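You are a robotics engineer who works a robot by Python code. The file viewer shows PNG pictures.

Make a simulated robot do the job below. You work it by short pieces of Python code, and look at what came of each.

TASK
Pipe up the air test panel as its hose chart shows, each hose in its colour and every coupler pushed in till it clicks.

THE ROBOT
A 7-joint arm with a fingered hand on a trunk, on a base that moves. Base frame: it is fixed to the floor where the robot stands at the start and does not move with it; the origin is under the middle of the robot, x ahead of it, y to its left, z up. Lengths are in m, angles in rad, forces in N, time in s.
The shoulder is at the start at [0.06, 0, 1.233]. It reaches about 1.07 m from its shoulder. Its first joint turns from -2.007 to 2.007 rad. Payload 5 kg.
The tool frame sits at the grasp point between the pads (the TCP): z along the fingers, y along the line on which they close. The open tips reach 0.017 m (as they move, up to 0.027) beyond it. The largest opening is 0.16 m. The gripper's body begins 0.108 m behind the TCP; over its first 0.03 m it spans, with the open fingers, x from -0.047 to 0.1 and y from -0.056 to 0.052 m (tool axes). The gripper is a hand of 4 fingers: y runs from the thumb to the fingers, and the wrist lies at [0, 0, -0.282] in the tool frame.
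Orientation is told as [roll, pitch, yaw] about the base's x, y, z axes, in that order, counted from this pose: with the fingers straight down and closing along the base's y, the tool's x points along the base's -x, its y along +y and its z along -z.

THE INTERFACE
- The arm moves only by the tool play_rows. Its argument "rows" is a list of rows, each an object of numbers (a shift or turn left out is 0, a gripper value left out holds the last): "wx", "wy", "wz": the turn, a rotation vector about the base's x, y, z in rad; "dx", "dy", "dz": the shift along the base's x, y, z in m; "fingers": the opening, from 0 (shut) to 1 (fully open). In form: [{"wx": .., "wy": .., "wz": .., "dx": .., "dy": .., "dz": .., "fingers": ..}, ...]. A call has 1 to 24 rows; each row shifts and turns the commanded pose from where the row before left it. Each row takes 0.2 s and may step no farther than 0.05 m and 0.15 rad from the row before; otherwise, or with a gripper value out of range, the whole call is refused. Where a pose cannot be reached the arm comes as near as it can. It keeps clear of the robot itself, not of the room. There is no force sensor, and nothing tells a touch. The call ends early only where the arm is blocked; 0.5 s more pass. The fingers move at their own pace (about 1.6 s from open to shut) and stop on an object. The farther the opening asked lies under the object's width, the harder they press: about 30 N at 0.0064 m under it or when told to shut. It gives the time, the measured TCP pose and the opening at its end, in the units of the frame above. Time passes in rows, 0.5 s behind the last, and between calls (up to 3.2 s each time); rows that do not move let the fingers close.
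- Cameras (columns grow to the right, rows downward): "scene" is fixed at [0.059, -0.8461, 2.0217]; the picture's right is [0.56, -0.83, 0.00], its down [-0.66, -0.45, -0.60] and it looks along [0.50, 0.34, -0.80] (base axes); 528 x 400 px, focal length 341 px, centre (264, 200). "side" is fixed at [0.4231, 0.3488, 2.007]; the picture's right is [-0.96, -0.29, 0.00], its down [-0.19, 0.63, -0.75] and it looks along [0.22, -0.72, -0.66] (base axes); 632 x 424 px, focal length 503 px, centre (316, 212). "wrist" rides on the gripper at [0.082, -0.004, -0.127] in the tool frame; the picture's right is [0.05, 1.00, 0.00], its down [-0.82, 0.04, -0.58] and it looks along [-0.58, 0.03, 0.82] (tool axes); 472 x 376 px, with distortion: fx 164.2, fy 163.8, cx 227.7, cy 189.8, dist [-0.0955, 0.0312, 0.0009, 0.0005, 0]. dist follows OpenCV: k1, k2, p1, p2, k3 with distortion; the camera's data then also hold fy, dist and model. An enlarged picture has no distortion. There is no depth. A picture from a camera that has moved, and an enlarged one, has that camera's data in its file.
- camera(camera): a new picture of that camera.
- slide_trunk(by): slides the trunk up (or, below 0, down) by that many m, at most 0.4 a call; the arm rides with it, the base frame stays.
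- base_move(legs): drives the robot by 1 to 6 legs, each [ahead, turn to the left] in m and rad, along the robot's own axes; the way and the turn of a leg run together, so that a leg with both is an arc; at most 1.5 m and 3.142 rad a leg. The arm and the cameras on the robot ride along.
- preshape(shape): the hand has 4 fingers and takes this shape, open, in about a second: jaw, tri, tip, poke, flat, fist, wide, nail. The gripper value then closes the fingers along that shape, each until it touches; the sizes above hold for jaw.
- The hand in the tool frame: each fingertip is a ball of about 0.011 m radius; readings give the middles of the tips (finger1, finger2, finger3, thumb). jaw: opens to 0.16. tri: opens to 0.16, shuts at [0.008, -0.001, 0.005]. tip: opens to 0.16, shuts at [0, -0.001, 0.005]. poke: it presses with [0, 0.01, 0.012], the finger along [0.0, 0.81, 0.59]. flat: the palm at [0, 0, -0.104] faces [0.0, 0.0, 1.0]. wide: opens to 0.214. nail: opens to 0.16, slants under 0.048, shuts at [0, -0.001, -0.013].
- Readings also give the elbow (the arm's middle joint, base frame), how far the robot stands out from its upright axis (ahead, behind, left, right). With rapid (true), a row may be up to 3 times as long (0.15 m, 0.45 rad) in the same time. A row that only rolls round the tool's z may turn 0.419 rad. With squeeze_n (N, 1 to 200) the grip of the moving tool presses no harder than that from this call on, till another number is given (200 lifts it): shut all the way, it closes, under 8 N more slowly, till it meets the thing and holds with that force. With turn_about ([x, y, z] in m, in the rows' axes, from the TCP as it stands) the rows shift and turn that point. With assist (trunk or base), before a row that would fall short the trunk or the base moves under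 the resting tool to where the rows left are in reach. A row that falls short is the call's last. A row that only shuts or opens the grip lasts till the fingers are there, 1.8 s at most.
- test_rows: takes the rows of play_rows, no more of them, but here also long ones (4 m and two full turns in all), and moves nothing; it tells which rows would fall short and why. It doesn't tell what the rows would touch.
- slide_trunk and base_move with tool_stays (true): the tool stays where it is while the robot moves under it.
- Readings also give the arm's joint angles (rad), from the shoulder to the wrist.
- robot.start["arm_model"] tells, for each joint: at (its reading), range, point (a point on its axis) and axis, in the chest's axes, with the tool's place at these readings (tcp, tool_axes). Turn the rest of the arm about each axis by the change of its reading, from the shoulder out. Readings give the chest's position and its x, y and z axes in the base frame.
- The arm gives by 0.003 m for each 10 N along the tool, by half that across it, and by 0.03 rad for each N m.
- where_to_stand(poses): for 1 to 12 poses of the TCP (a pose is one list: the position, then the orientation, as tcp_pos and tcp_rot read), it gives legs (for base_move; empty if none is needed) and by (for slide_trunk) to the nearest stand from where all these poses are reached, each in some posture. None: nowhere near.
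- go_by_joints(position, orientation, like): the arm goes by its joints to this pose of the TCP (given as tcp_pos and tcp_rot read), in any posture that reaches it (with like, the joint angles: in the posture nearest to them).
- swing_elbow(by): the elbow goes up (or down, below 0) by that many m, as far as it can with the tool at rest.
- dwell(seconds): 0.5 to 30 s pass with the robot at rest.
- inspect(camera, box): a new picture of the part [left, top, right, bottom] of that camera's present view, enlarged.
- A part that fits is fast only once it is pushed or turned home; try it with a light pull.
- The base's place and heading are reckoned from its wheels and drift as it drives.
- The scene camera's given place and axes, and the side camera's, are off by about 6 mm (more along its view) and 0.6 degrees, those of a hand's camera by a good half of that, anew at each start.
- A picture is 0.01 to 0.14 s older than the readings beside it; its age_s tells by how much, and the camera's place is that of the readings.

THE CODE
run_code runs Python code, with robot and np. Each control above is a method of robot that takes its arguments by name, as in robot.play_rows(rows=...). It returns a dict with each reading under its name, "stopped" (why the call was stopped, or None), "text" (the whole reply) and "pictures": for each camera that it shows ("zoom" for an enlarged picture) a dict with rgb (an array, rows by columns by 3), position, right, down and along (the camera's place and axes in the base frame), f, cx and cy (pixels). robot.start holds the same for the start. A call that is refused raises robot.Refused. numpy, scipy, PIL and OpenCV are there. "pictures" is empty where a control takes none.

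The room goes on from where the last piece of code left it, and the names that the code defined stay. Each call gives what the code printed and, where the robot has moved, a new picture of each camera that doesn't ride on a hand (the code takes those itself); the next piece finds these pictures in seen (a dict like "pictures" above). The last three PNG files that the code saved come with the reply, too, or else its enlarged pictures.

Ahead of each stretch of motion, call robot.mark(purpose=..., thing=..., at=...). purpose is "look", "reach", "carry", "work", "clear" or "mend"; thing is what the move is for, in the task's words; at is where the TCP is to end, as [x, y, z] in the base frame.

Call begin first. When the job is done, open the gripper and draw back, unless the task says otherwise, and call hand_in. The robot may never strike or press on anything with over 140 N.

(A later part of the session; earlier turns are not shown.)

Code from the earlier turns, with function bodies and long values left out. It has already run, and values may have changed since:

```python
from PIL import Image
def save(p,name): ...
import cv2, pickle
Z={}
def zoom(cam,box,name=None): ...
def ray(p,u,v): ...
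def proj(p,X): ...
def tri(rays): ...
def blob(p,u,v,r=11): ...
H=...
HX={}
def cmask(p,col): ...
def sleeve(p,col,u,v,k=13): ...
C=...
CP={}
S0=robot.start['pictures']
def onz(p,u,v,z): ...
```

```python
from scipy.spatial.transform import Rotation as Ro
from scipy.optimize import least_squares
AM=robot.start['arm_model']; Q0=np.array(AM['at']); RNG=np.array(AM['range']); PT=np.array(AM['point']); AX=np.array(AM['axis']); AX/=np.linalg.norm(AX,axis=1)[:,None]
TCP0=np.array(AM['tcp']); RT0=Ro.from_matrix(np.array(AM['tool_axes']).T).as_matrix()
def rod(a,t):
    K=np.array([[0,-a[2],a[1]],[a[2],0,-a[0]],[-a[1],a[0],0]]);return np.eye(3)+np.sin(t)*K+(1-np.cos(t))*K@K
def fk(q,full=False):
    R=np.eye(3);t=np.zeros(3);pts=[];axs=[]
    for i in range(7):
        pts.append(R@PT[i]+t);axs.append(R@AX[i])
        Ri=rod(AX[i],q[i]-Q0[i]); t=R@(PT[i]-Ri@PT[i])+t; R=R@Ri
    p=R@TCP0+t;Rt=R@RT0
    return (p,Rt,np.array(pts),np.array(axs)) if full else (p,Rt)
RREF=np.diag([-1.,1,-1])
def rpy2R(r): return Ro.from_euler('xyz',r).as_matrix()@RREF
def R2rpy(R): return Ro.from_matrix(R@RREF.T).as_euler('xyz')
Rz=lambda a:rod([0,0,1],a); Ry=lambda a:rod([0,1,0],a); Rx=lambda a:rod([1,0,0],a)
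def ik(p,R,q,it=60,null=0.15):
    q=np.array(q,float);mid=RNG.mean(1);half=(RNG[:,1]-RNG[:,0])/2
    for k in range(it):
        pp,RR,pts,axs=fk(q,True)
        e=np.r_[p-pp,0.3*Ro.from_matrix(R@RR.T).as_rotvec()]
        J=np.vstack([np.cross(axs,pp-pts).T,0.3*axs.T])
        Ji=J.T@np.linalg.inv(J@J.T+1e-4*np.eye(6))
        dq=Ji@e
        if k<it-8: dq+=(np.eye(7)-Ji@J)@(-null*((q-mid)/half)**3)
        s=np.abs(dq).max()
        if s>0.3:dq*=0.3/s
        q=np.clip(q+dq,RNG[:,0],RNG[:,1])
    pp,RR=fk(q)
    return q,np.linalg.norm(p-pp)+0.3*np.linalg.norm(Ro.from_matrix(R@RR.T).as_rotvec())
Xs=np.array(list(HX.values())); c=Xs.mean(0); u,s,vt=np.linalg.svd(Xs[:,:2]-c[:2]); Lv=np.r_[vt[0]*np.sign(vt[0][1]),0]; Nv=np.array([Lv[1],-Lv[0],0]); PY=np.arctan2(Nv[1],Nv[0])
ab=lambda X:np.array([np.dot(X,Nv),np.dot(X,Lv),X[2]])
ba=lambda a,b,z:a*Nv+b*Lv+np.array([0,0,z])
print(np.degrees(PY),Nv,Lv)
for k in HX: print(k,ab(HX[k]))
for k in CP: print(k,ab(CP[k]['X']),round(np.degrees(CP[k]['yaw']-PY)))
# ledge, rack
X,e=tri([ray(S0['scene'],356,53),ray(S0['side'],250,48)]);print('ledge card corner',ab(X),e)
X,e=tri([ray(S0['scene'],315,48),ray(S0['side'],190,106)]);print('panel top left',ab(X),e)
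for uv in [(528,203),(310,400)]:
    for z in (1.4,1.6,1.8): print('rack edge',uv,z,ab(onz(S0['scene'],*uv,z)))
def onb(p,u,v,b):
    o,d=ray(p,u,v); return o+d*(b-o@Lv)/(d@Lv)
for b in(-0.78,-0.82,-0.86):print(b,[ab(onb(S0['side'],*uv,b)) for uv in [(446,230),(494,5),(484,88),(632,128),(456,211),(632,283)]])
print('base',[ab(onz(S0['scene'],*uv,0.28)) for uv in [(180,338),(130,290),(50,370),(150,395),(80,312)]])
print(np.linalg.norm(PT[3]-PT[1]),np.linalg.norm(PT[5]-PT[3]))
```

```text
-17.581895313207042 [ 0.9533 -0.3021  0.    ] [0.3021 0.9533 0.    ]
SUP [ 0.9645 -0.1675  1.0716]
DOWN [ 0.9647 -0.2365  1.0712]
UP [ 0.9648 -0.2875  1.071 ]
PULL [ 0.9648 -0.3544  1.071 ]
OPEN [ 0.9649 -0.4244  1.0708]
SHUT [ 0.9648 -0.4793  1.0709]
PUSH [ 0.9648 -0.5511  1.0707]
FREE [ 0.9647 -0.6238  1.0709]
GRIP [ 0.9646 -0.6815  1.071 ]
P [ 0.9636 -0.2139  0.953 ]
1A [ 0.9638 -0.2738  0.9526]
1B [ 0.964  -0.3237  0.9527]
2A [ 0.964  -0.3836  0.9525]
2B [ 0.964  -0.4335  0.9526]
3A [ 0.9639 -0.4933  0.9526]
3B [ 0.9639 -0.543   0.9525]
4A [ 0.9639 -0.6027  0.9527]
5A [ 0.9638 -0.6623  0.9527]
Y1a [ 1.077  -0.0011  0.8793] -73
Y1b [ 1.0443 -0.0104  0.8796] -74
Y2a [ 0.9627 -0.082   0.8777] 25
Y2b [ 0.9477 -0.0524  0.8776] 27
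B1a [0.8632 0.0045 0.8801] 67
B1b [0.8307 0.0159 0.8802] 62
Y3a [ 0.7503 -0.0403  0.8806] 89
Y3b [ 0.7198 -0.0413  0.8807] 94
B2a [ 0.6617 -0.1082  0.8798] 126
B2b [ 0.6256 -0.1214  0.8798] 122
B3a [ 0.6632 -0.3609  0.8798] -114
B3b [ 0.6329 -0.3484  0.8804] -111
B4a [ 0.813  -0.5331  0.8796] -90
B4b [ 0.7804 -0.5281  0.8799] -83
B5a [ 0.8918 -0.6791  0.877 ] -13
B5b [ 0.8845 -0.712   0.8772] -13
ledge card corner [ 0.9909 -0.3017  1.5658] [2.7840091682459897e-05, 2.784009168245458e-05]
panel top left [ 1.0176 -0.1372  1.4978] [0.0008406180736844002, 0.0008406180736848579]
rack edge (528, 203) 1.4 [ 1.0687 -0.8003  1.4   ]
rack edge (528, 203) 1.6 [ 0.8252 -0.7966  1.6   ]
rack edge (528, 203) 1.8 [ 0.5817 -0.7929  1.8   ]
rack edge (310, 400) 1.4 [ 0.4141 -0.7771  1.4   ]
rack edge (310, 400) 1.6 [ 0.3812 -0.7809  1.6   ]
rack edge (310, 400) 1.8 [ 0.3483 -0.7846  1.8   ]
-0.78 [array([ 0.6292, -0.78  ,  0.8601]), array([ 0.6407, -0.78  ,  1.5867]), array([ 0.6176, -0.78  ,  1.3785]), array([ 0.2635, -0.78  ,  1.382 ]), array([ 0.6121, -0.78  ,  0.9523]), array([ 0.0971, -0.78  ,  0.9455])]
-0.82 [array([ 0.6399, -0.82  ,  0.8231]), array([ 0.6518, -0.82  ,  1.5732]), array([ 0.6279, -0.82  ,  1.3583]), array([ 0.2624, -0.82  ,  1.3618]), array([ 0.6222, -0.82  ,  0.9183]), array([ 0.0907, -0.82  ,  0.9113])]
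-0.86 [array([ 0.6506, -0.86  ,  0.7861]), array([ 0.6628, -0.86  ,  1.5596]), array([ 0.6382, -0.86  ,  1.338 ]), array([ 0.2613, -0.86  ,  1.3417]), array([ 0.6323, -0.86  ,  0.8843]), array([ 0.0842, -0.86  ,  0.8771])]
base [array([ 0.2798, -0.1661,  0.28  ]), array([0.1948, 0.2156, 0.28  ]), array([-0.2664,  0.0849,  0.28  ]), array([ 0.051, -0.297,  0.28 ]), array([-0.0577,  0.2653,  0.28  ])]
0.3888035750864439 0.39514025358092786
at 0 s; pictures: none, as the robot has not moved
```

```python
def Rg(psi,th): return Rz(psi)@Ry(-th)@RREF
def tochest(p,R,st):
    x,y,h,z=st; M=Rz(h).T
    return M@(p-np.array([x,y,z])),M@R
rng=np.random.default_rng(0)
def iks(p,R,st,n=8,seeds=()):
    pc,Rc=tochest(p,R,st);out=[]
    az=-np.arctan2(pc[1],pc[0])
    sd=list(seeds)+[np.array([az+d,0.8,-d*1.5,1.6,0,1.0,j7]) for d in(0,0.5,-0.5) for j7 in(-2,0,2)][:n]
    for s in sd:
        q,e=ik(pc,Rc,s,it=40)
        if e<1e-3: out.append(q)
    return out
def margin(q): return np.min(np.minimum(q-RNG[:,0],RNG[:,1]-q))
th=np.radians(35)
import time;t0=time.time()
for a0,b0,z in [(0.2,-0.05,1.234),(0.2,-0.2,1.234),(0.15,-0.3,1.3)]:
    xy=ba(a0,b0,0);st=(xy[0],xy[1],PY,z);print('stand',a0,b0,z)
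    for k in ['Y1a','Y1b','Y2b','B1a','Y3a','B2a','B3a','B4a','B5a','1A','5A','DOWN','GRIP']:
        if k in CP: p,R=CP[k]['X']+[0,0,.003],Rg(CP[k]['yaw'],th)
        else: p,R=HX[k]-0.012*Nv,Rg(PY,th)
        o=iks(p,R,st,n=3)
        w=tochest(p-0.282*R[:,2],R,st)[0]
        print(' ',k,round(np.linalg.norm(w-PT[1]),3),np.round(max(o,key=margin),2) if o else None)
print(time.time()-t0)
```

```text
stand 0.2 -0.05 1.234
  Y1a 0.807 None
  Y1b 0.775 [-0.44  1.56 -0.81  0.5  -0.18  1.41 -0.38]
  Y2b 0.562 [ 0.56  1.01  0.55  1.74 -1.08  0.03 -1.33]
  B1a 0.56 [ 0.03  0.91 -0.18  1.75  1.03  0.89  2.1 ]
  Y3a 0.524 [ 0.2   0.86 -0.12  1.88  0.68  1.02  1.8 ]
  B2a 0.545 [ 0.31  0.88 -0.06  1.81  0.1   1.21  1.48]
  B3a 0.512 [ 0.24  0.84 -0.12  1.92 -1.12  0.79  0.72]
  B4a 0.65 [ 0.3   1.09 -0.36  1.39 -0.67  0.55 -0.12]
  B5a 0.769 [ 1.13  1.55  0.9   0.59 -0.82  0.82 -2.44]
  1A 0.578 [ 0.79  0.89  0.53  1.69 -0.88  0.16 -1.35]
  5A 0.811 None
  DOWN 0.567 [ 0.83  0.68  0.67  1.73 -0.69  0.35 -1.54]
  GRIP 0.828 None
stand 0.2 -0.2 1.234
  Y1a 0.857 None
  Y1b 0.826 None
  Y2b 0.562 [ 0.08  0.93  0.27  1.74 -0.34 -0.1  -1.62]
  B1a 0.555 [ 0.65  1.29  1.02  1.77 -1.21  0.47 -2.09]
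  Y3a 0.501 [-0.06  0.83 -0.07  1.96  0.94  0.85  1.91]
  B2a 0.513 [ 0.01  0.84 -0.07  1.92  0.36  1.09  1.6 ]
  B3a 0.485 [-0.03  0.81 -0.06  2.01 -1.02  0.88  0.87]
  B4a 0.59 [ 0.21  0.95 -0.12  1.64 -1.16  0.7   0.38]
  B5a 0.661 [ 1.1   1.18  0.57  1.34 -0.57  0.27 -1.95]
  1A 0.538 [ 0.21  0.74  0.08  1.83 -0.78 -0.06 -0.91]
  5A 0.705 [ 1.15  1.29  0.92  1.11 -0.88  0.68 -2.2 ]
  DOWN 0.537 [ 0.36  0.54  0.36  1.84 -0.69  0.25 -1.16]
  GRIP 0.72 [ 1.14  1.14  0.92  1.02 -0.78  0.89 -2.33]
stand 0.15 -0.3 1.3
  Y1a 0.957 None
  Y1b 0.927 None
  Y2b 0.647 [-0.19  1.17  0.14  1.4  -0.83 -0.03 -0.98]
  B1a 0.637 [ 0.35  1.45  0.96  1.44 -1.2   0.46 -2.07]
  Y3a 0.577 [-0.24  1.05 -0.08  1.69  1.06  0.81  2.03]
  B2a 0.581 [-0.18  1.06 -0.09  1.67  0.5   1.08  1.7 ]
  B3a 0.559 [-0.21  1.03 -0.05  1.76 -0.89  0.98  0.88]
  B4a 0.634 [ 0.04  1.14 -0.11  1.46 -1.08  0.8   0.43]
  B5a 0.654 [ 0.81  1.21  0.35  1.37 -0.46  0.05 -1.7 ]
  1A 0.592 [-0.13  0.95 -0.12  1.63 -0.72 -0.07 -0.71]
  5A 0.694 [ 0.97  1.31  0.79  1.17 -0.93  0.47 -1.89]
  DOWN 0.584 [-0.04  0.73  0.09  1.66 -0.73  0.21 -0.9 ]
  GRIP 0.695 [ 1.    1.15  0.84  1.16 -0.82  0.65 -2.03]
4.707567453384399
at 0 s; pictures: none, as the robot has not moved
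```

```python
zoom('scene',[0,200,264,400],'h2'); zoom('wrist',[100,0,260,120],'w4')
for z in (0.1,0.2,0.25,0.3,0.35):
    P=np.array([onz(S0['scene'],*uv,z)[:2] for uv in [(180,338),(130,288),(50,370),(152,394),(80,308),(165,305),(176,365)]])
    s=least_squares(lambda c:np.linalg.norm(P-c[:2],axis=1)-c[2],[0,0,.3]);print(z,s.x,np.abs(s.fun).max())
```

```text
0.1 [0.0067 0.0698 0.3311] 0.01310734406098718
0.2 [0.0094 0.0221 0.3138] 0.012425273162541828
0.25 [ 0.0108 -0.0017  0.3052] 0.012084238012142867
0.3 [ 0.0121 -0.0255  0.2966] 0.011743203073931452
0.35 [ 0.0135 -0.0494  0.288 ] 0.01140216816450318
at 0 s; pictures: h2.png, w4.png
```

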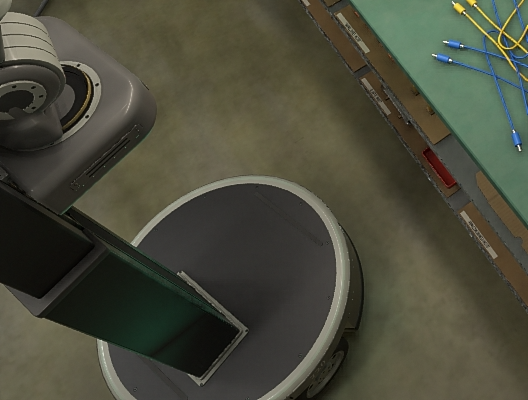

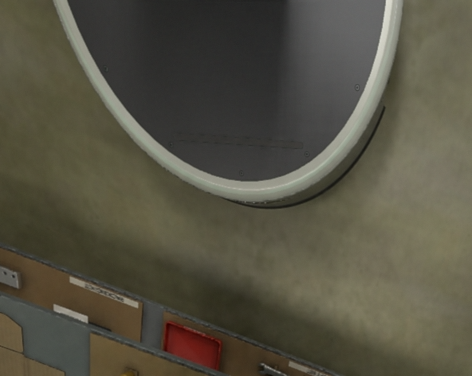

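```python
p=zoom('scene',[185,245,265,325])
for a,b in [((195,155),(222,340)),((260,245),(166,321)),((258,269),(143,303))]:
    X,e=tri([ray(p,*a),ray(Z['w4'],*b)]);print(ab(X),e)
th=np.radians(33)
for a0,b0,h in [(0.21,-0.12,0),(0.21,-0.10,-0.3)]:
  xy=ba(a0,b0,0);print(xy)
  for z in (1.13,1.23):
    st=(xy[0],xy[1],PY+h,z);print('stand',a0,b0,h,z)
    for k in ['Y1b','B2b','B3b','B5a','1A','2B','5A','DOWN','GRIP']:
        if k in CP: p,R=CP[k]['X']+[0,0,.003],Rg(CP[k]['yaw'],th)
        else: p,R=HX[k]-0.012*Nv,Rg(PY,th)
        o=iks(p,R,st,n=3)
        w=tochest(p-0.282*R[:,2],R,st)[0]
        print(' ',k,round(np.linalg.norm(w-PT[1]),3),np.round(max(o,key=margin),2) if o else None)
```

```text
[0.5879 0.0621 0.1705] [0.007584719241199041, 0.007584719241198777]
[ 0.5894 -0.0744  0.1714] [0.003604304125795245, 0.0036043041257953243]
[ 0.5623 -0.1129  0.215 ] [0.006979998276895761, 0.006979998276895649]
[ 0.1639 -0.1778  0.    ]
stand 0.21 -0.12 0 1.13
  Y1b 0.777 [-0.5   1.41 -0.76  0.47 -0.32  1.63 -0.47]
  B2b 0.456 [ 0.21  0.53 -0.09  2.1   0.15  1.2   1.59]
  B3b 0.427 [ 0.22  0.49  0.02  2.19 -1.12  0.92  0.66]
  B5a 0.706 [ 1.16  1.13  0.63  1.1  -0.51  0.65 -2.25]
  1A 0.553 [ 0.74  0.65  0.6   1.78 -0.69  0.33 -1.46]
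  2B 0.617 [ 0.97  0.8   0.64  1.53 -0.44  0.5  -2.05]
  5A 0.759 [ 1.07  1.26  0.88  0.7  -0.78  1.1  -2.55]
  DOWN 0.57 [ 0.71  0.46  0.64  1.71 -0.48  0.57 -1.67]
  GRIP 0.791 None
stand 0.21 -0.12 0 1.23
  Y1b 0.785 [-0.38  1.62 -0.39  0.2  -0.69  1.66 -0.35]
  B2b 0.47 [ 0.22  0.77 -0.08  2.06  0.3   1.    1.53]
  B3b 0.441 [ 0.09  0.74 -0.12  2.15 -1.14  0.69  0.91]
  B5a 0.715 [ 1.15  1.3   0.65  1.05 -0.58  0.54 -2.22]
  1A 0.552 [ 0.58  0.79  0.38  1.78 -0.82  0.1  -1.2 ]
  2B 0.616 [ 0.93  0.96  0.59  1.54 -0.53  0.32 -1.94]
  5A 0.758 [ 1.08  1.4   0.92  0.72 -0.84  0.96 -2.52]
  DOWN 0.547 [ 0.65  0.59  0.56  1.8  -0.65  0.35 -1.42]
  GRIP 0.775 [ 1.    1.3   0.84  0.5  -0.76  1.23 -2.67]
[ 0.17   -0.1588  0.    ]
stand 0.21 -0.1 -0.3 1.13
  Y1b 0.779 [-0.78  1.42 -0.74  0.44 -0.34  1.65 -0.47]
  B2b 0.46 [-0.07  0.54 -0.07  2.09  0.14  1.21  1.6 ]
  B3b 0.43 [-0.06  0.49  0.04  2.18 -1.13  0.93  0.66]
  B5a 0.71 [ 0.93  1.21  0.84  1.08 -0.84  0.72 -2.11]
  1A 0.557 [ 0.45  0.66  0.61  1.76 -0.72  0.35 -1.45]
  2B 0.621 [ 0.77  0.89  0.83  1.52 -0.78  0.57 -1.85]
  5A 0.763 [ 0.76  1.28  0.9   0.67 -0.81  1.12 -2.56]
  DOWN 0.573 [ 0.44  0.47  0.67  1.7  -0.52  0.58 -1.66]
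  GRIP 0.795 None
stand 0.21 -0.1 -0.3 1.23
  Y1b 0.787 None
  B2b 0.473 [-0.06  0.77 -0.07  2.05  0.29  1.01  1.54]
  B3b 0.444 [-0.2   0.74 -0.11  2.14 -1.15  0.7   0.9 ]
  B5a 0.719 [ 0.92  1.38  0.84  1.02 -0.91  0.62 -2.08]
  1A 0.555 [ 0.29  0.79  0.39  1.77 -0.83  0.12 -1.2 ]
  2B 0.619 [ 0.73  1.03  0.74  1.52 -0.9   0.4  -1.7 ]
  5A 0.762 [ 0.77  1.42  0.94  0.68 -0.86  0.98 -2.54]
  DOWN 0.55 [ 0.37  0.6   0.58  1.79 -0.68  0.36 -1.41]
  GRIP 0.779 [ 0.68  1.32  0.84  0.43 -0.77  1.27 -2.69]
at 0 s; pictures: 036_zoom.png
```

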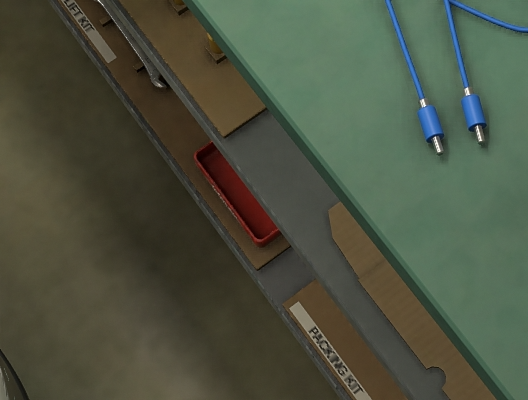

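```python
LAST={}
def rd(r):
    LAST.update({k:v for k,v in r.items() if k not in('pictures','text')}); 
    if r.get('stopped'): print('STOPPED',r['stopped'])
    return r
robot.mark(purpose='reach',thing='yellow hose, left of the panel',at=[0.992,-0.325,0.882])
r=rd(robot.base_move(legs=[[0.210,-0.42]]));print(r['text'])
r=rd(robot.preshape(shape='tip'));print(r['text'])
r=robot.camera(camera='wrist'); save(r['pictures']['wrist'],'a.png')
zoom('scene',[110,30,230,130],'h1')
```

```text
time: 2.1
tcp_pos: [0.7248, 0.0139, 1.298]
tcp_rot: [0.001, -0.003, -0.432]
width: 0.1598
shape: jaw
fingertips: [[0.0298, 0.0904, 0.0066], [0.0, 0.0899, 0.0063], [-0.0297, 0.0899, 0.0057], [-0.0004, -0.0923, 0.0044]]
joint angles: [0.333, 0.187, 1.07, 1.66, -0.67, 1.669, -1.314]
elbow: [0.352, -0.1091, 1.6085]
trunk travel left (down, up): [-0.842, 0.148]
robot x, y, heading: [0.2079, -0.0452, -0.428]
stands out: [0.502, 0.302, 0.373, 0.345]
chest position: [0.2072, -0.0436, 1.2327]
chest axes: [[0.9084, -0.4181, 0.0004], [0.4181, 0.9084, -0.0002], [-0.0002, 0.0004, 1.0]]
time: 3.0
tcp_pos: [0.7252, 0.0135, 1.2978]
tcp_rot: [0.001, -0.003, -0.432]
width: 0.1598
shape: tip
fingertips: [[0.0305, 0.1195, -0.0115], [0.0, 0.0899, 0.0063], [-0.0299, 0.1201, -0.0116], [-0.0012, -0.0935, 0.0042]]
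joint angles: [0.333, 0.187, 1.07, 1.66, -0.67, 1.669, -1.314]
elbow: [0.351, -0.1068, 1.6113]
trunk travel left (down, up): [-0.842, 0.148]
robot x, y, heading: [0.2078, -0.0451, -0.428]
stands out: [0.503, 0.302, 0.405, 0.345]
chest position: [0.2075, -0.0439, 1.2327]
chest axes: [[0.9083, -0.4183, -0.0001], [0.4183, 0.9083, -0.0001], [0.0001, 0.0001, 1.0]]
at 3 s; pictures: scene, side, a.png, h1.png
```

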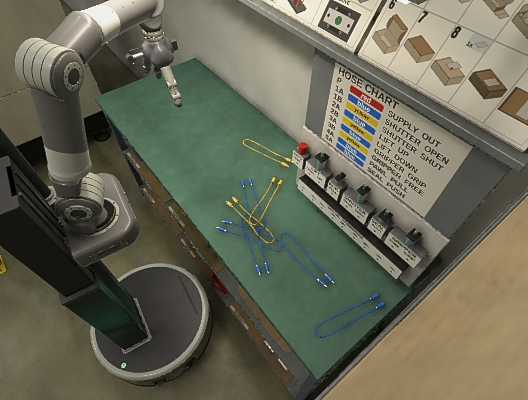

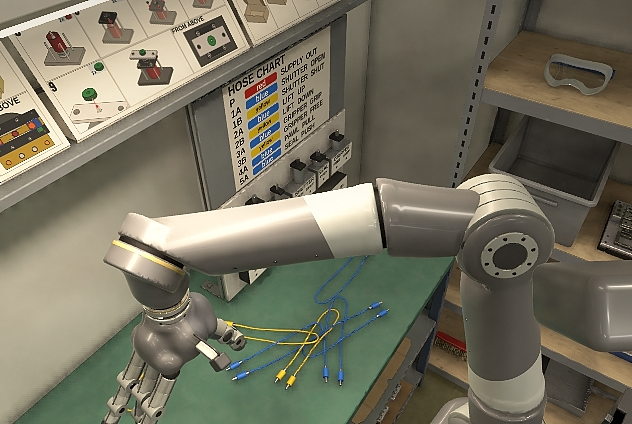

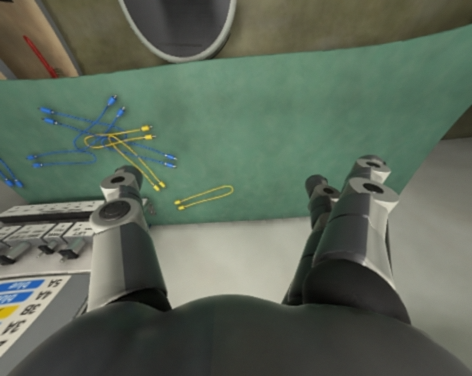

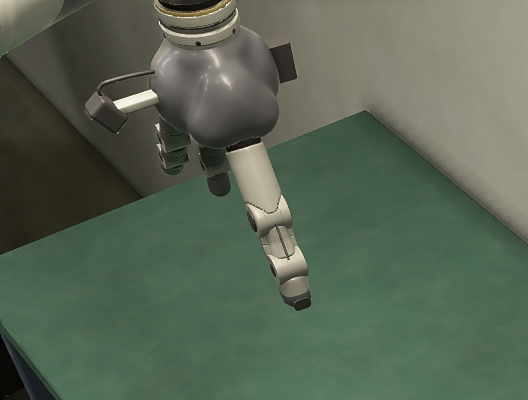

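```python
def ona(p,u,v,a):
    o,d=ray(p,u,v); return o+d*(a-o@Nv)/(d@Nv)
print('terminal');
for n,uv in [('s1',(252,309)),('s1',(261,391)),('s2',(553,29)),('s2',(549,110))]: print(ab(ona(Z[n],*uv,0.964)))
print('boxes')
for n,uv in [('s1',(154,192)),('s1',(169,284)),('s1',(239,110)),('s1',(251,207)),('s1',(261,99)),('s1',(271,190)),('s1',(406,60)),('s2',(163,212)),('s2',(171,303)),('s2',(229,152)),('s2',(247,137)),('s2',(251,228)),('s2',(375,23)),('s3',(219,207)),('s3',(223,297)),('s3',(281,148)),('s3',(297,137)),('s3',(296,227)),('s3',(411,37)),('s3',(407,125))]: print(n,ab(ona(Z[n],*uv,0.9647)))
for nm,a,b in [('red top',('s1',(155,75)),('c1',(137,3))),('lift rod top',('s2',(30,145)),('c1',(252,40))),('lift cap front-left',('s2',(42,213)),('c1',(207,62))),('pawl rod',('s2',(158,75)),('c1',(358,154))),('shutter rod',('s3',(107,130)),('c2',(323,27))),('plate corner',('s1',(42,2)),('c8',(507,8)))]:
    X,e=tri([ray(Z[a[0]],*a[1]),ray(Z[b[0]],*b[1])]);print(nm,ab(X),e[0])
# hose lengths from the start picture
for nm,pts in [('Y1',[(172,333),(160,351),(145,373),(132,391),(125,404),(129,411),(137,407),(150,390),(165,365),(176,346),(184,335)]),('B5',[(368,216),(385,228),(402,242),(415,250),(423,249),(424,244),(412,235),(395,226),(374,212)])]:
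    P=np.array([onz(S0['side'],*uv,0.873) for uv in pts]);print(nm,np.linalg.norm(np.diff(P,axis=0),axis=1).sum())
```

```text
terminal
[ 0.964  -0.188   0.9956]
[ 0.964  -0.1868  0.9371]
[ 0.964  -0.6868  1.0016]
[ 0.964 -0.687  0.941]
boxes
s1 [ 0.9647 -0.1392  1.1156]
s1 [ 0.9647 -0.1394  1.0562]
s1 [ 0.9647 -0.1967  1.1196]
s1 [ 0.9647 -0.1965  1.0574]
s1 [ 0.9647 -0.2113  1.1149]
s1 [ 0.9647 -0.2107  1.0567]
s1 [ 0.9647 -0.3133  1.0608]
s2 [ 0.9647 -0.3269  1.1172]
s2 [ 0.9647 -0.3284  1.0568]
s2 [ 0.9647 -0.3796  1.1184]
s2 [ 0.9647 -0.3944  1.1179]
s2 [ 0.9647 -0.3947  1.0581]
s2 [ 0.9647 -0.5053  1.1189]
s3 [ 0.9647 -0.5177  1.1201]
s3 [ 0.9647 -0.5218  1.0578]
s3 [ 0.9647 -0.5759  1.1232]
s3 [ 0.9647 -0.5915  1.1212]
s3 [ 0.9647 -0.5928  1.0601]
s3 [ 0.9647 -0.7079  1.1212]
s3 [ 0.9647 -0.709   1.0607]
red top [ 0.9843 -0.1678  1.1534] 0.00027365496794379865
lift rod top [ 0.9857 -0.2624  1.1932] 0.0004851728330135198
lift cap front-left [ 0.9674 -0.2463  1.1733] 0.0004898625895623051
pawl rod [ 0.9857 -0.3547  1.1729] 7.832360862120304e-06
shutter rod [ 0.9856 -0.4516  1.1985] 0.0005001239551244471
plate corner [ 1.0105 -0.1348  1.2077] 0.0006644461302114481
Y1 0.46813992596233717
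B5 0.47128094183777125
at 3 s; pictures: none, as the robot has not moved
```

```python
def ortho(ps,a0=0.55,a1=1.13,b0=-0.78,b1=0.30,res=0.001,z=0.875,grid=True):
    A=np.arange(a1,a0,-res);B=np.arange(b1,b0,-res)
    X=A[:,None,None]*Nv+B[None,:,None]*Lv+np.array([0,0,z])
    out=np.zeros((len(A),len(B),3),np.uint8)
    for p in ps:
        uv=proj(p,X).astype(np.float32)-0.5;h,w=p['rgb'].shape[:2]
        ok=(uv[...,0]>0)&(uv[...,0]<w-1)&(uv[...,1]>0)&(uv[...,1]<h-1)&(((X-np.array(p['position']))@np.array(p['along']))>0)
        im=cv2.remap(np.asarray(p['rgb']).astype(np.uint8),uv[...,0],uv[...,1],cv2.INTER_LINEAR)
        out[ok]=im[ok]
    if grid:
        for a in np.arange(np.ceil(a0*10)/10,a1,0.1):
            y=int((a1-a)/res);cv2.line(out,(0,y),(12,y),(255,255,255),1);cv2.putText(out,'%.1f'%a,(14,y+4),0,0.4,(255,255,255),1)
            for b in np.arange(np.ceil(b0*10)/10,b1,0.1): cv2.circle(out,(int((b1-b)/res),y),1,(255,255,255),-1)
        for b in np.arange(np.ceil(b0*10)/10,b1,0.1):
            x=int((b1-b)/res);cv2.line(out,(x,0),(x,10),(255,255,255),1);cv2.putText(out,'%.1f'%b,(x-12,22),0,0.4,(255,255,255),1)
    return out
def tiles(cam):
    bs=[[200,130,332,230],[195,200,327,300],[280,220,412,320],[270,280,402,380]] if cam=='scene' else [[100,300,280,421],[210,280,390,401],[270,190,450,311],[290,270,470,391]]
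    return [robot.camera(camera=cam)['pictures'][cam]]+[zoom(cam,b) for b in bs]
def top(cam='scene',name='top.png',**k):
    ps=tiles(cam);Image.fromarray(ortho(ps,**k)).save(name);return ps
T0=top()
```

```text
at 3 s; pictures: top.png
```

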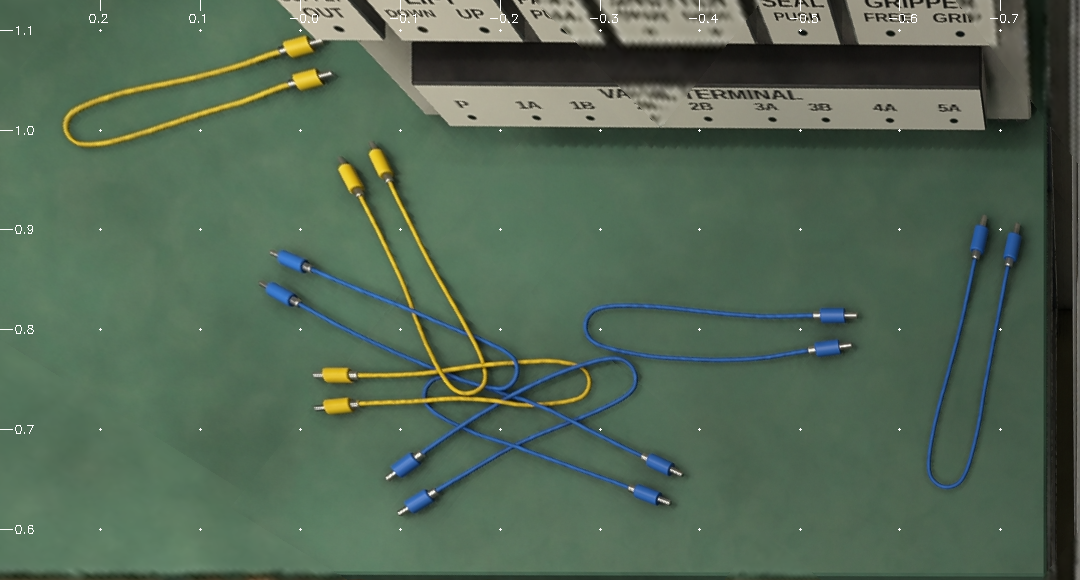

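```python
def cur():
    return np.array(LAST['tcp_pos'],float),rpy2R(LAST['tcp_rot'])
def wzoom(X,half=39,name=None,cam='wrist'):
    """enlarged picture centred on world point X"""
    p=robot.camera(camera=cam)['pictures'][cam]
    d=np.asarray(X)-np.array(p['position']);z=d@np.array(p['along']);x=d@np.array(p['right'])/z;y=d@np.array(p['down'])/z
    if 'dist' in p:
        k=p['dist'];r2=x*x+y*y;s=1+k[0]*r2+k[1]*r2*r2;x,y=x*s,y*s
    u,v=p['cx']+p['f']*x,p['cy']+p.get('fy',p['f'])*y
    h,w=p['rgb'].shape[:2];hv=half*h/w
    u=np.clip(u,half,w-half);v=np.clip(v,hv,h-hv)
    q=zoom(cam,[int(round(u-half)),int(round(v-hv)),int(round(u+half)),int(round(v+hv))],name)
    q['tcp']=cur();q['cam']=cam
    return q
def mosaic(ps,name,cols=2):
    ims=[np.asarray(p['rgb'] if isinstance(p,dict) else p).astype(np.uint8) for p in ps]
    h=max(i.shape[0] for i in ims);w=max(i.shape[1] for i in ims);rows=(len(ims)+cols-1)//cols
    o=np.zeros((rows*h,cols*w,3),np.uint8)
    for k,i in enumerate(ims): o[k//cols*h:k//cols*h+i.shape[0],k%cols*w:k%cols*w+i.shape[1]]=i
    Image.fromarray(o).save(name)
def draw(p,pts,col=(255,0,0),im=None):
    im=np.ascontiguousarray(np.asarray(p['rgb']).astype(np.uint8)).copy() if im is None else im
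    for X in pts:
        u,v=proj(p,X)
        if abs(u)<1e4 and abs(v)<1e4: cv2.drawMarker(im,(int(u),int(v)),col,cv2.MARKER_CROSS,9,1)
    return im
V0=[wzoom(X) for X in [(CP['B1a']['X']+CP['Y2a']['X'])/2,CP['B2a']['X'],CP['B4a']['X'],HX['2A']]]
allp=[c['X'] for c in CP.values()]+list(HX.values())
mosaic([draw(p,allp) for p in V0],'a.png')
print([p['f'] for p in V0])
```

```text
[937.7, 877.4, 920.4, 874.4]
at 3 s; pictures: a.png
```

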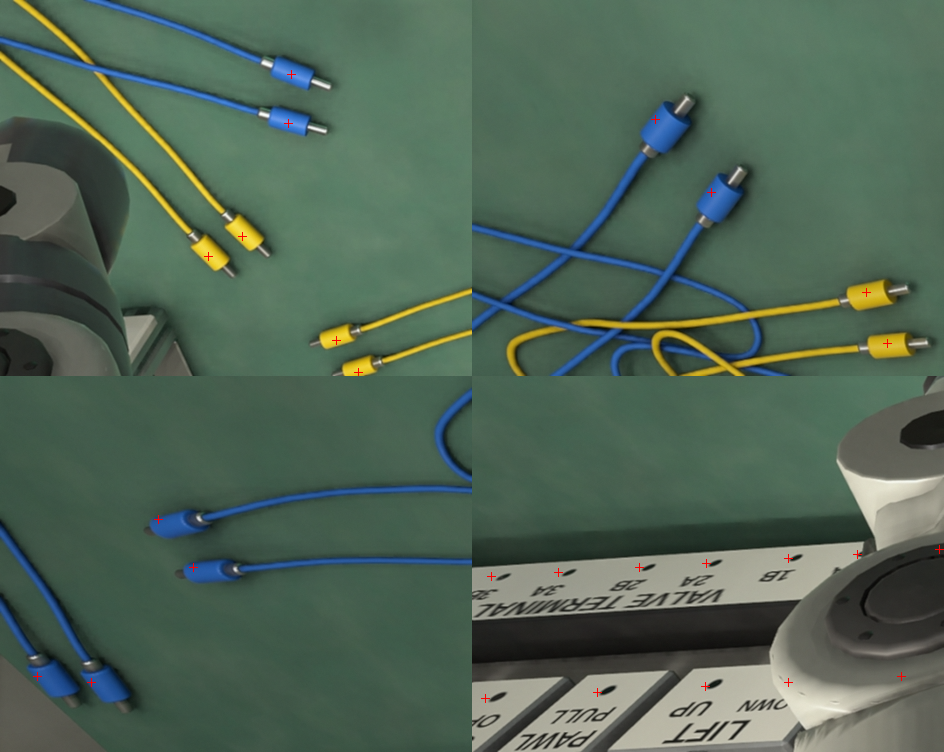

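```python
from scipy.ndimage import gaussian_filter1d
def Rh(psi,th,roll=0.,top=False):
    """hand axes for a coupler pointing at yaw psi; fingers tilted th forward; roll>0 lifts the spare fingers' side"""
    if top: return Rz(psi)@Rx(-roll)@Ry(-th)@Rz(np.pi)@RREF
    return Rz(psi)@Rx(roll)@Ry(-th)@RREF
def mkrows(wps,vmax=0.04,wmax=0.14,start=None,fing=None,ease=True,rnd=0.012):
    p0,R0=start if start is not None else cur()
    P=[p0];Rs=[R0];S=[0.]
    for w in wps:
        p,R=w[0],w[1];v=w[2] if len(w)>2 else vmax
        rv=Ro.from_matrix(R@Rs[-1].T).as_rotvec();pa,Ra=P[-1],Rs[-1]
        n=max(np.linalg.norm(p-pa)/v,np.linalg.norm(rv)/wmax,1e-3);m=max(int(n*10),2);s0=S[-1]
        for i in range(1,m+1):
            P.append(pa+(p-pa)*i/m);Rs.append(Ro.from_rotvec(rv*i/m).as_matrix()@Ra);S.append(s0+n*i/m)
    S=np.array(S);P=np.array(P);T=S[-1]
    if ease and T>2.5:
        N=int(np.ceil(T+1.4));w=np.ones(N);w[0]=w[-1]=0.45;w[1]=w[-2]=0.85
    else:
        N=max(int(np.ceil(T-1e-6)),1);w=np.ones(N)
    s=np.cumsum(w)/w.sum()*T;rows=[];pp,Rp=p0,R0;poses=[]
    for i,si in enumerate(s):
        j=min(max(np.searchsorted(S,si),1),len(S)-1);f=np.clip((si-S[j-1])/(S[j]-S[j-1]),0,1)
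        p=P[j-1]+(P[j]-P[j-1])*f;R=Ro.from_rotvec(Ro.from_matrix(Rs[j]@Rs[j-1].T).as_rotvec()*f).as_matrix()@Rs[j-1]
        d=p-pp;rv=Ro.from_matrix(R@Rp.T).as_rotvec()
        row=dict(dx=float(d[0]),dy=float(d[1]),dz=float(d[2]),wx=float(rv[0]),wy=float(rv[1]),wz=float(rv[2]))
        if fing is not None: row['fingers']=float(fing/0.16)
        rows.append(row);pp,Rp=p,R;poses.append((p,R))
    return rows,poses
def test(wps,**k):
    rows,_=mkrows(wps,**k)
    if len(rows)>24:
        k=dict(k);k.update(vmax=0.08,wmax=0.28,ease=False);rows,_=mkrows([w[:2] for w in wps],**k)
    r=robot.test_rows(rows=rows);print(len(rows),'rows:',r['text']);return r
def go(wps,sq=None,quiet=False,**k):
    rows,poses=mkrows(wps,**k);n=len(rows);nc=-(-n//24);per=-(-n//nc)
    for i in range(0,n,per):
        kw=dict(rows=rows[i:i+per])
        if sq is not None: kw['squeeze_n']=sq
        r=rd(robot.play_rows(**kw))
        if r.get('stopped'): print(r['text']);break
    p,R=cur();pt,Rt=poses[-1]
    if not quiet: print('rows',n,'t',LAST['time'],'at',ab(p),'err mm',np.round(1000*ab(p-pt),1),'rot err',np.round(Ro.from_matrix(R@Rt.T).as_rotvec(),3),'w',LAST['width'],'q',LAST['joint angles'])
    return r
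D=np.radians
c=CP['B1a'];dv=np.array([np.cos(c['yaw']),np.sin(c['yaw']),0])
Rt=Rh(c['yaw'],D(33),D(1.7));pt=c['X']+[0,0,0.085]-0.02*dv
r=test([(pt,Rt)],fing=0.03)
print({k:v for k,v in r.items() if k not in('text','pictures')})
```

```text
13 rows: every row is in reach
fingertips at the last pose, as now bent (base frame): [[0.7, -0.217, 0.96], [0.746, -0.21, 0.962], [0.734, -0.179, 0.993], [0.883, -0.331, 0.958]]
{'stopped': None, 'every row is in reach': '', 'fingertips at the last pose, as now bent (base frame)': [[0.7, -0.217, 0.96], [0.746, -0.21, 0.962], [0.734, -0.179, 0.993], [0.883, -0.331, 0.958]]}
at 3 s; pictures: scene, side
```

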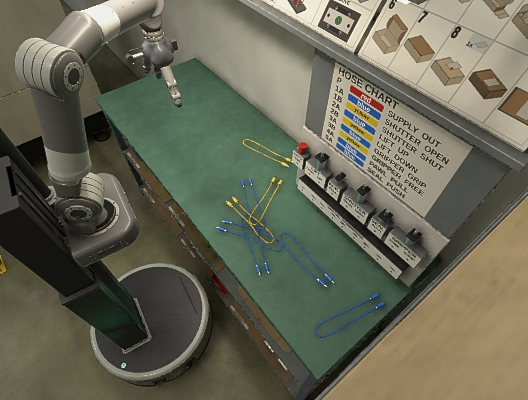

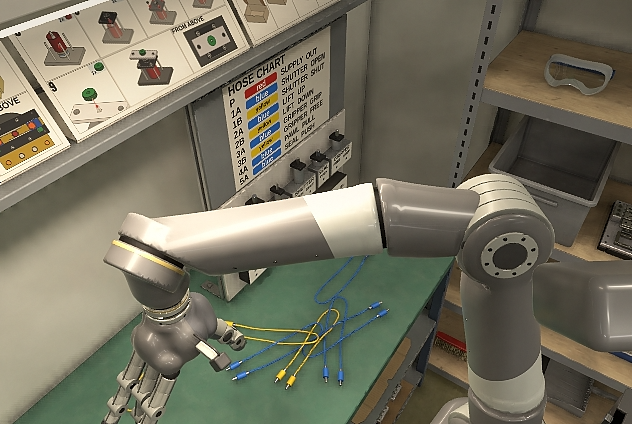

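```python
robot.mark(purpose='reach',thing='blue hose for 1A, first coupler',at=[float(x) for x in c['X']])
r=go([(pt,Rt)],fing=0.03);print(r['text'])
w=robot.camera(camera='wrist')['pictures']['wrist']
p,R=cur()
V1=[wzoom(c['X']),wzoom(p),wzoom(CP['Y2a']['X'])]
mosaic([w]+[draw(q,allp) for q in V1],'a.png')
hs=wzoom(p-0.04*R[:,2],half=60,cam='scene');hd=wzoom(p-0.04*R[:,2],half=90,cam='side')
mosaic([hs,hd],'b.png')
```

```text
rows 13 t 6.3 at [ 0.8563 -0.0144  0.9649] err mm [ 1.  -0.5 -0.2] rot err [-0.003 -0.     0.001] w 0.0295 q [0.935, 1.117, 1.073, 1.756, -0.75, 0.81, -2.882]
time: 6.3
tcp_pos: [0.8119, -0.2724, 0.9649]
tcp_rot: [0.033, -0.574, 0.841]
width: 0.0295
shape: tip
fingertips: [[0.0303, 0.1239, -0.015], [0.0005, 0.0248, 0.0057], [-0.03, 0.1243, -0.0154], [-0.0005, -0.0285, 0.0043]]
joint angles: [0.935, 1.117, 1.073, 1.756, -0.75, 0.81, -2.882]
elbow: [0.3668, -0.4108, 1.384]
joints allow a turn about the tool's z of: [6.283, -0.175]
trunk travel left (down, up): [-0.842, 0.148]
robot x, y, heading: [0.2078, -0.0451, -0.428]
stands out: [0.721, 0.302, 0.345, 0.355]
chest position: [0.2066, -0.0456, 1.2316]
chest axes: [[0.9084, -0.4182, 0.0001], [0.4182, 0.9084, 0.0002], [-0.0002, -0.0001, 1.0]]
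at 6 s; pictures: scene, side, a.png, b.png
```

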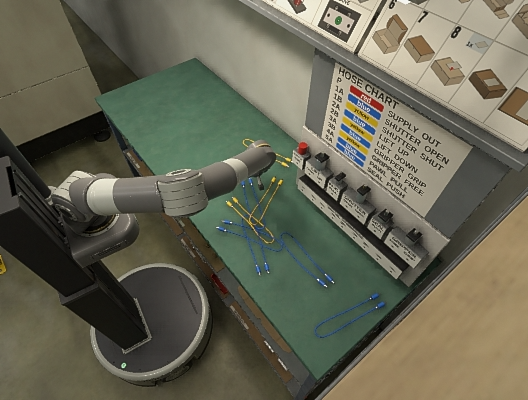

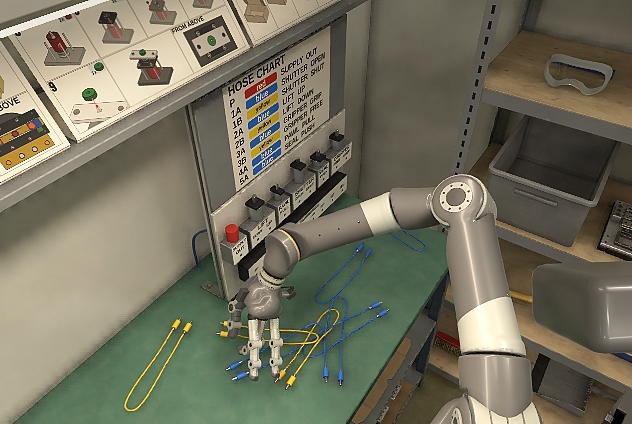

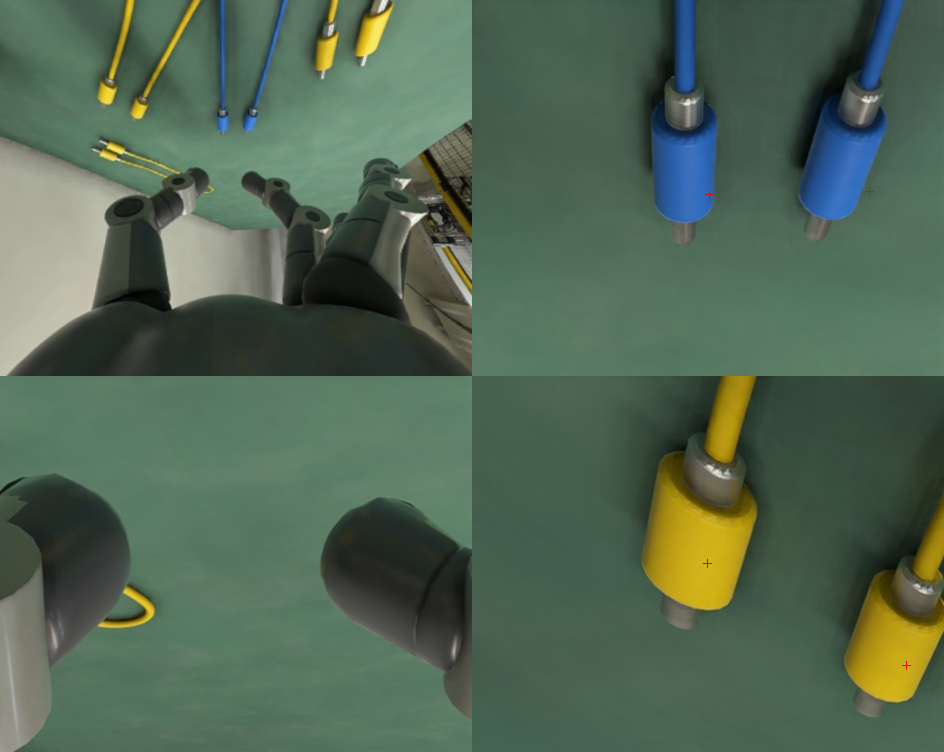

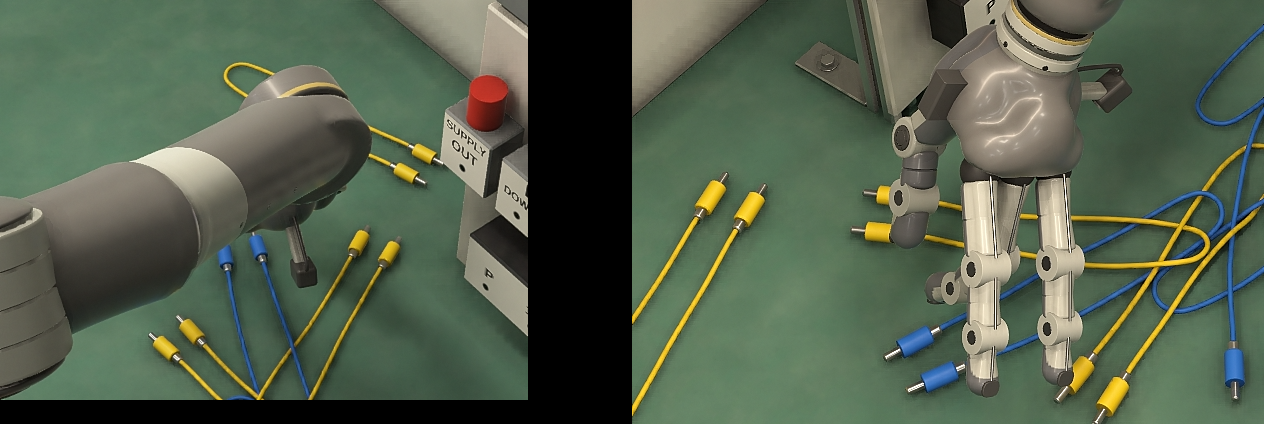

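```python
NK=24;ANG=np.arange(NK)*2*np.pi/NK;DIRS=np.c_[np.cos(ANG),np.sin(ANG)]
CA=np.arange(36)*2*np.pi/36
def frame(d):
    d=d/np.linalg.norm(d);e1=np.cross([0,0,1.],d);e1/=np.linalg.norm(e1);return d,e1,np.cross(d,e1)
def dirv(yaw,pitch=0.): return np.array([np.cos(yaw)*np.cos(pitch),np.sin(yaw)*np.cos(pitch),np.sin(pitch)])
def rings(X,d,prof):
    d,e1,e2=frame(d);circ=np.cos(CA)[:,None]*e1+np.sin(CA)[:,None]*e2
    return np.vstack([X+s*d+r*circ for s,r in prof])
SR,SH=0.008,0.012
def sprof(r=None,h=None,c=0.0007):
    r=r or SR;h=h or SH;return [(-h,r-c),(-h+c,r),(h-c,r),(h,r-c)]
def chroma(p,col):
    im=np.asarray(p['rgb']).astype(float);im=cv2.GaussianBlur(im,(0,0),0.7);s=im.sum(2)+25
    return (im[...,2]-im[...,0]*0.5-im[...,1]*0.5)/s if col=='b' else (im[...,0]-im[...,2])/s
def smask(p,col,X,maxd=0.016):
    g=chroma(p,col);m=(g>(0.13 if col=='b' else 0.21)).astype(np.uint8)
    z=(X-np.array(p['position']))@np.array(p['along']);ppm=p['f']/z
    uv=proj(p,X);k=int(0.0062*ppm*np.linalg.norm(X-p['position'])/z)|1
    K=cv2.getStructuringElement(cv2.MORPH_ELLIPSE,(k,k));mo=cv2.morphologyEx(m,cv2.MORPH_OPEN,K)
    n,l,st,ce=cv2.connectedComponentsWithStats(mo)
    if n<2: return None
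    dd=np.linalg.norm(ce[1:]-uv,axis=1);i=1+np.argmin(dd)
    if dd.min()>maxd*ppm: return None
    mm=cv2.dilate((l==i).astype(np.uint8),cv2.getStructuringElement(cv2.MORPH_ELLIPSE,(max(k//3|1,3),)*2))&m
    if mm[:2].any() or mm[-2:].any() or mm[:,:2].any() or mm[:,-2:].any(): return None
    return mm
def support(mm):
    yy,xx=np.nonzero(mm);return (np.c_[xx+.5,yy+.5]@DIRS.T).max(0)+0.4
CAL={k:np.zeros(6) for k in('wrist','side','scene')}
def cal(p,C=None):
    """picture data with the mount correction (camera axes) applied"""
    x=(C or CAL)[p['cam']];M=np.array([p['right'],p['down'],p['along']],float).T
    M=Ro.from_matrix(M).as_matrix();M2=M@Ro.from_rotvec(x[3:]).as_matrix()
    q=dict(p);q['position']=np.array(p['position'])+M@x[:3];q['right'],q['down'],q['along']=M2.T;return q
for k in Z: Z[k]['cam']={'s':'side','c':'scene','h':'scene','w':'wrist'}[k[0]]
names=list(CP);OB=[]
for p in [Z[k] for k in('s4','s5','s7','s8','c4','c5','c7','c8')]+V0[:3]+[V1[0],V1[2]]+[wzoom(CP['Y3a']['X'],half=60),wzoom(CP['Y1b']['X'])]:
    got=[]
    for k in names:
        uv=proj(p,CP[k]['X'])
        if not(0<uv[0]<p['rgb'].shape[1] and 0<uv[1]<p['rgb'].shape[0]): continue
        mm=smask(p,k[0].lower(),CP[k]['X'])
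        if mm is not None: OB.append((p,k,support(mm)));got.append(k)
    print(p['cam'],got)
HO=[(Z[n],k,np.array(blob(Z[n],u,v))) for k,o in H.items() for n,u,v in o]
for k,uv in {'3B':(30,201),'3A':(97,196),'2B':(176,191),'2A':(243,187),'1B':(325,181),'OPEN':(25,320),'PULL':(135,314),'UP':(241,308)}.items(): HO.append((V0[3],k,np.array(blob(V0[3],*uv,r=14))))
hn=list(H);HB={k:ab(HX[k])[1] for k in hn}
def unpack(x):
    C={'wrist':x[:6],'side':x[6:12],'scene':x[12:18]};r,h,zc=x[18:21];a0,yw,zu,zl,au=x[21:26];bs=x[26:44];cp=x[44:92].reshape(16,3);eb=dict(zip(('wrist','side','scene'),x[92:95]))
    n=dirv(yw);l=np.cross([0,0,1],n)
    Hs={k:(a0+(au if i<9 else 0))*n+bs[i]*l+[0,0,zu if i<9 else zl] for i,k in enumerate(hn)}
    return C,r,h,zc,Hs,{k:(np.array([cp[i,0],cp[i,1],zc]),cp[i,2]) for i,k in enumerate(names)},eb
def res(x,verbose=False):
    C,r,h,zc,Hs,cp,eb=unpack(x);o=[];cache={}
    def cc(p):
        if id(p) not in cache: cache[id(p)]=cal(p,C)
        return cache[id(p)]
    for p,k,s in OB:
        e=(proj(cc(p),rings(cp[k][0],dirv(cp[k][1]),sprof(r,h)))@DIRS.T).max(0)+eb[p['cam']]-s
        o.append(e/3.)
        if verbose: print(p['cam'],k,np.round(np.sqrt((e**2).mean()),2),np.round(2*e@DIRS/NK,1),round(e.mean(),1))
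    for p,k,uv in HO:
        e=proj(cc(p),Hs[k])-uv;o.append(e/1.)
        if verbose and np.abs(e).max()>1: print(p['cam'],k,e)
    for k,sp,sr in(('wrist',0.002,0.004),('side',0.005,0.007),('scene',0.005,0.007)): o.append(C[k][:3]/sp);o.append(C[k][3:]/sr)
    o.append(x[92:95]/0.5)
    return np.concatenate(o)
x0=np.r_[np.zeros(18),0.008,0.012,0.879,0.964,PY,1.071,0.9526,0,[HB[k] for k in hn],np.ravel([[CP[k]['X'][0],CP[k]['X'][1],CP[k]['yaw']] for k in names]),0,0,0]
sol=least_squares(res,x0,loss='soft_l1',x_scale='jac',max_nfev=25)
res(sol.x,True);Cc,r_,h_,zc,Hs,cp,eb=unpack(sol.x);print(Cc,r_,h_,zc,eb,sol.x[21:26])
```

```text
side ['Y2a', 'Y2b', 'B1a', 'B1b', 'Y3a', 'Y3b', 'B2a']
side ['Y3a', 'Y3b', 'B2a', 'B2b', 'B3a', 'B3b']
side ['Y1a', 'Y1b', 'Y2a', 'Y2b']
side ['B4a', 'B4b', 'B5a', 'B5b']
scene ['Y2a', 'Y2b', 'B1a', 'B1b', 'Y3a', 'Y3b', 'B2a', 'B2b']
scene ['B2a', 'B2b', 'B3a', 'B3b']
scene ['B4a', 'B4b', 'B5a', 'B5b']
scene ['Y1a', 'Y1b']
wrist ['Y1b', 'Y2a', 'Y2b', 'B1a', 'B1b']
wrist ['Y3a', 'Y3b', 'B2a', 'B2b']
wrist ['B4a', 'B4b', 'B5a', 'B5b']
wrist ['B1a', 'B1b']
wrist ['Y2a']
wrist ['Y3a', 'Y3b']
wrist ['Y1a', 'Y1b']
side Y2a 1.59 [ 0.2 -1.5] -1.0
side Y2b 1.19 [-0.2 -0.5] -1.0
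side B1a 1.05 [-0.7  0.8] -0.5
side B1b 0.71 [-0.4 -0.1] -0.5
side Y3a 1.26 [ 0.5 -0.1] -1.0
side Y3b 1.44 [0.2 0.1] -0.8
side B2a 0.88 [0.2 0.3] 0.4
side Y3a 0.83 [0.2 0.4] -0.1
side Y3b 0.86 [-0.1  0.4] -0.2
side B2a 1.49 [0.2 1. ] 1.2
side B2b 1.54 [0.3 0.8] 1.3
side B3a 0.97 [-0.7 -0.5] 0.7
side B3b 0.96 [-0.7 -0.2] 0.6
side Y1a 1.09 [0.7 1. ] -0.1
side Y1b 1.04 [0.5 0.8] -0.3
side Y2a 1.93 [-0.  -1.6] -1.4
side Y2b 1.41 [-0.3 -0.5] -1.2
side B4a 1.92 [-0.2  1.1] 1.4
side B4b 2.15 [0.2 1.4] 1.5
side B5a 0.71 [-0.1 -0.4] 0.4
side B5b 0.65 [-0.4 -0.4] 0.2
scene Y2a 1.02 [-1.   0.5] 0.3
scene Y2b 1.41 [-1.8  0. ] 0.0
scene B1a 1.37 [-0.6  0.9] 0.8
scene B1b 1.7 [-0.7  1.4] 1.0
scene Y3a 0.92 [-0.   0.4] 0.4
scene Y3b 0.78 [0.2 0.2] 0.3
scene B2a 0.79 [ 0.5 -0.8] -0.3
scene B2b 0.94 [ 0.3 -1.2] -0.3
scene B2a 0.68 [ 0.5 -0.7] -0.1
scene B2b 0.87 [ 0.4 -1. ] -0.2
scene B3a 0.75 [-0.6  0.5] -0.0
scene B3b 0.63 [-0.4  0.5] -0.1
scene B4a 1.47 [0.8 1.7] -0.4
scene B4b 1.43 [1.1 1.1] -0.5
scene B5a 0.87 [-0.4 -0.9] -0.3
scene B5b 1.01 [-0.4 -1.1] -0.4
scene Y1a 0.99 [1.1 0.1] -0.5
scene Y1b 0.9 [0.9 0.2] -0.5
wrist Y1b 0.55 [-0.2 -0.3] 0.3
wrist Y2a 1.14 [-1.2  0.7] -0.3
wrist Y2b 0.65 [-0.4  0.3] -0.4
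wrist B1a 0.91 [1.  0.4] -0.3
wrist B1b 0.8 [0.6 0.6] -0.4
wrist Y3a 1.29 [1.4 0.4] 0.5
wrist Y3b 1.1 [0.8 0.1] -0.2
wrist B2a 1.13 [-1. -0.] -0.6
wrist B2b 1.41 [-1.4 -0.3] -0.7
wrist B4a 3.8 [ 3.3 -0.4] 2.3
wrist B4b 4.0 [ 3.3 -0.7] 2.4
wrist B5a 1.11 [-1.   0.4] -0.1
wrist B5b 1.42 [-1.4  0.3] -0.1
wrist B1a 4.73 [-0.4 -3.3] 2.4
wrist B1b 3.52 [ 0.6 -1.1] 0.4
wrist Y2a 4.23 [1.5 0.1] 1.4
wrist Y3a 3.3 [-0.  -0.9] 0.5
wrist Y3b 5.0 [ 0.3 -1.1] 0.2
wrist Y1a 2.47 [-0.6  0.9] -2.2
wrist Y1b 2.49 [-0.7  0.8] -2.2
{'wrist': array([ 0.0007, -0.0013, -0.004 , -0.004 ,  0.0028, -0.001 ]), 'side': array([ 0.0038,  0.0037,  0.0031,  0.0023, -0.0052,  0.0026]), 'scene': array([ 0.0037, -0.0098, -0.0004, -0.0107, -0.0001, -0.0107])} 0.006363502270832343 0.011053614363519908 0.8701810304874419 {'wrist': np.float64(1.306709183173094), 'side': np.float64(1.3600028243083337), 'scene': np.float64(0.8221864768622585)} [ 0.9669 -0.2984  1.0674  0.9474 -0.0002]
at 6 s; pictures: 071_zoom.png, 073_zoom.png
```

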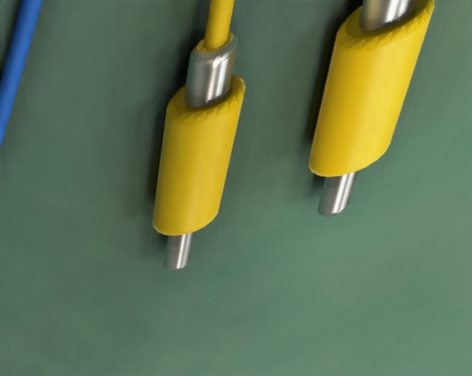

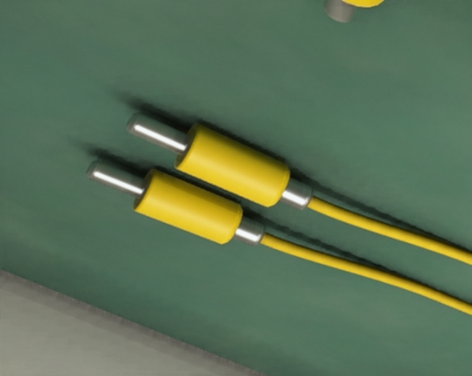

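```python
def outline(p,X,d,prof,im=None,col=(255,0,0),sc=1):
    im=np.ascontiguousarray(cv2.resize(np.asarray(p['rgb']).astype(np.uint8),None,fx=sc,fy=sc,interpolation=cv2.INTER_CUBIC)).copy() if im is None else im
    h=cv2.convexHull(((proj(p,rings(X,d,prof))*sc-0.5)*16).astype(np.int32));cv2.polylines(im,[h],True,col,1,cv2.LINE_AA,4);return im
ims=[]
for p,k,s in OB:
    if p['cam']=='wrist' and k in('B1a','Y2a','Y3b','Y1a','B4a','B1b') :
        q=cal(p,Cc);im=outline(q,cp[k][0],dirv(cp[k][1]),sprof(r_,h_),sc=2)
        mm=smask(p,k[0].lower(),CP[k]['X']);cs,_=cv2.findContours(cv2.resize(mm,None,fx=2,fy=2,interpolation=cv2.INTER_NEAREST),cv2.RETR_EXTERNAL,cv2.CHAIN_APPROX_NONE);cv2.drawContours(im,cs,-1,(255,255,255),1)
        u,v=(proj(q,cp[k][0])*2).astype(int);ims.append(np.pad(im,((220,220),(220,220),(0,0)))[v:v+440,u+40:u+400])
mosaic(ims[3:],'a.png',cols=3)
```

```text
at 6 s; pictures: a.png
```

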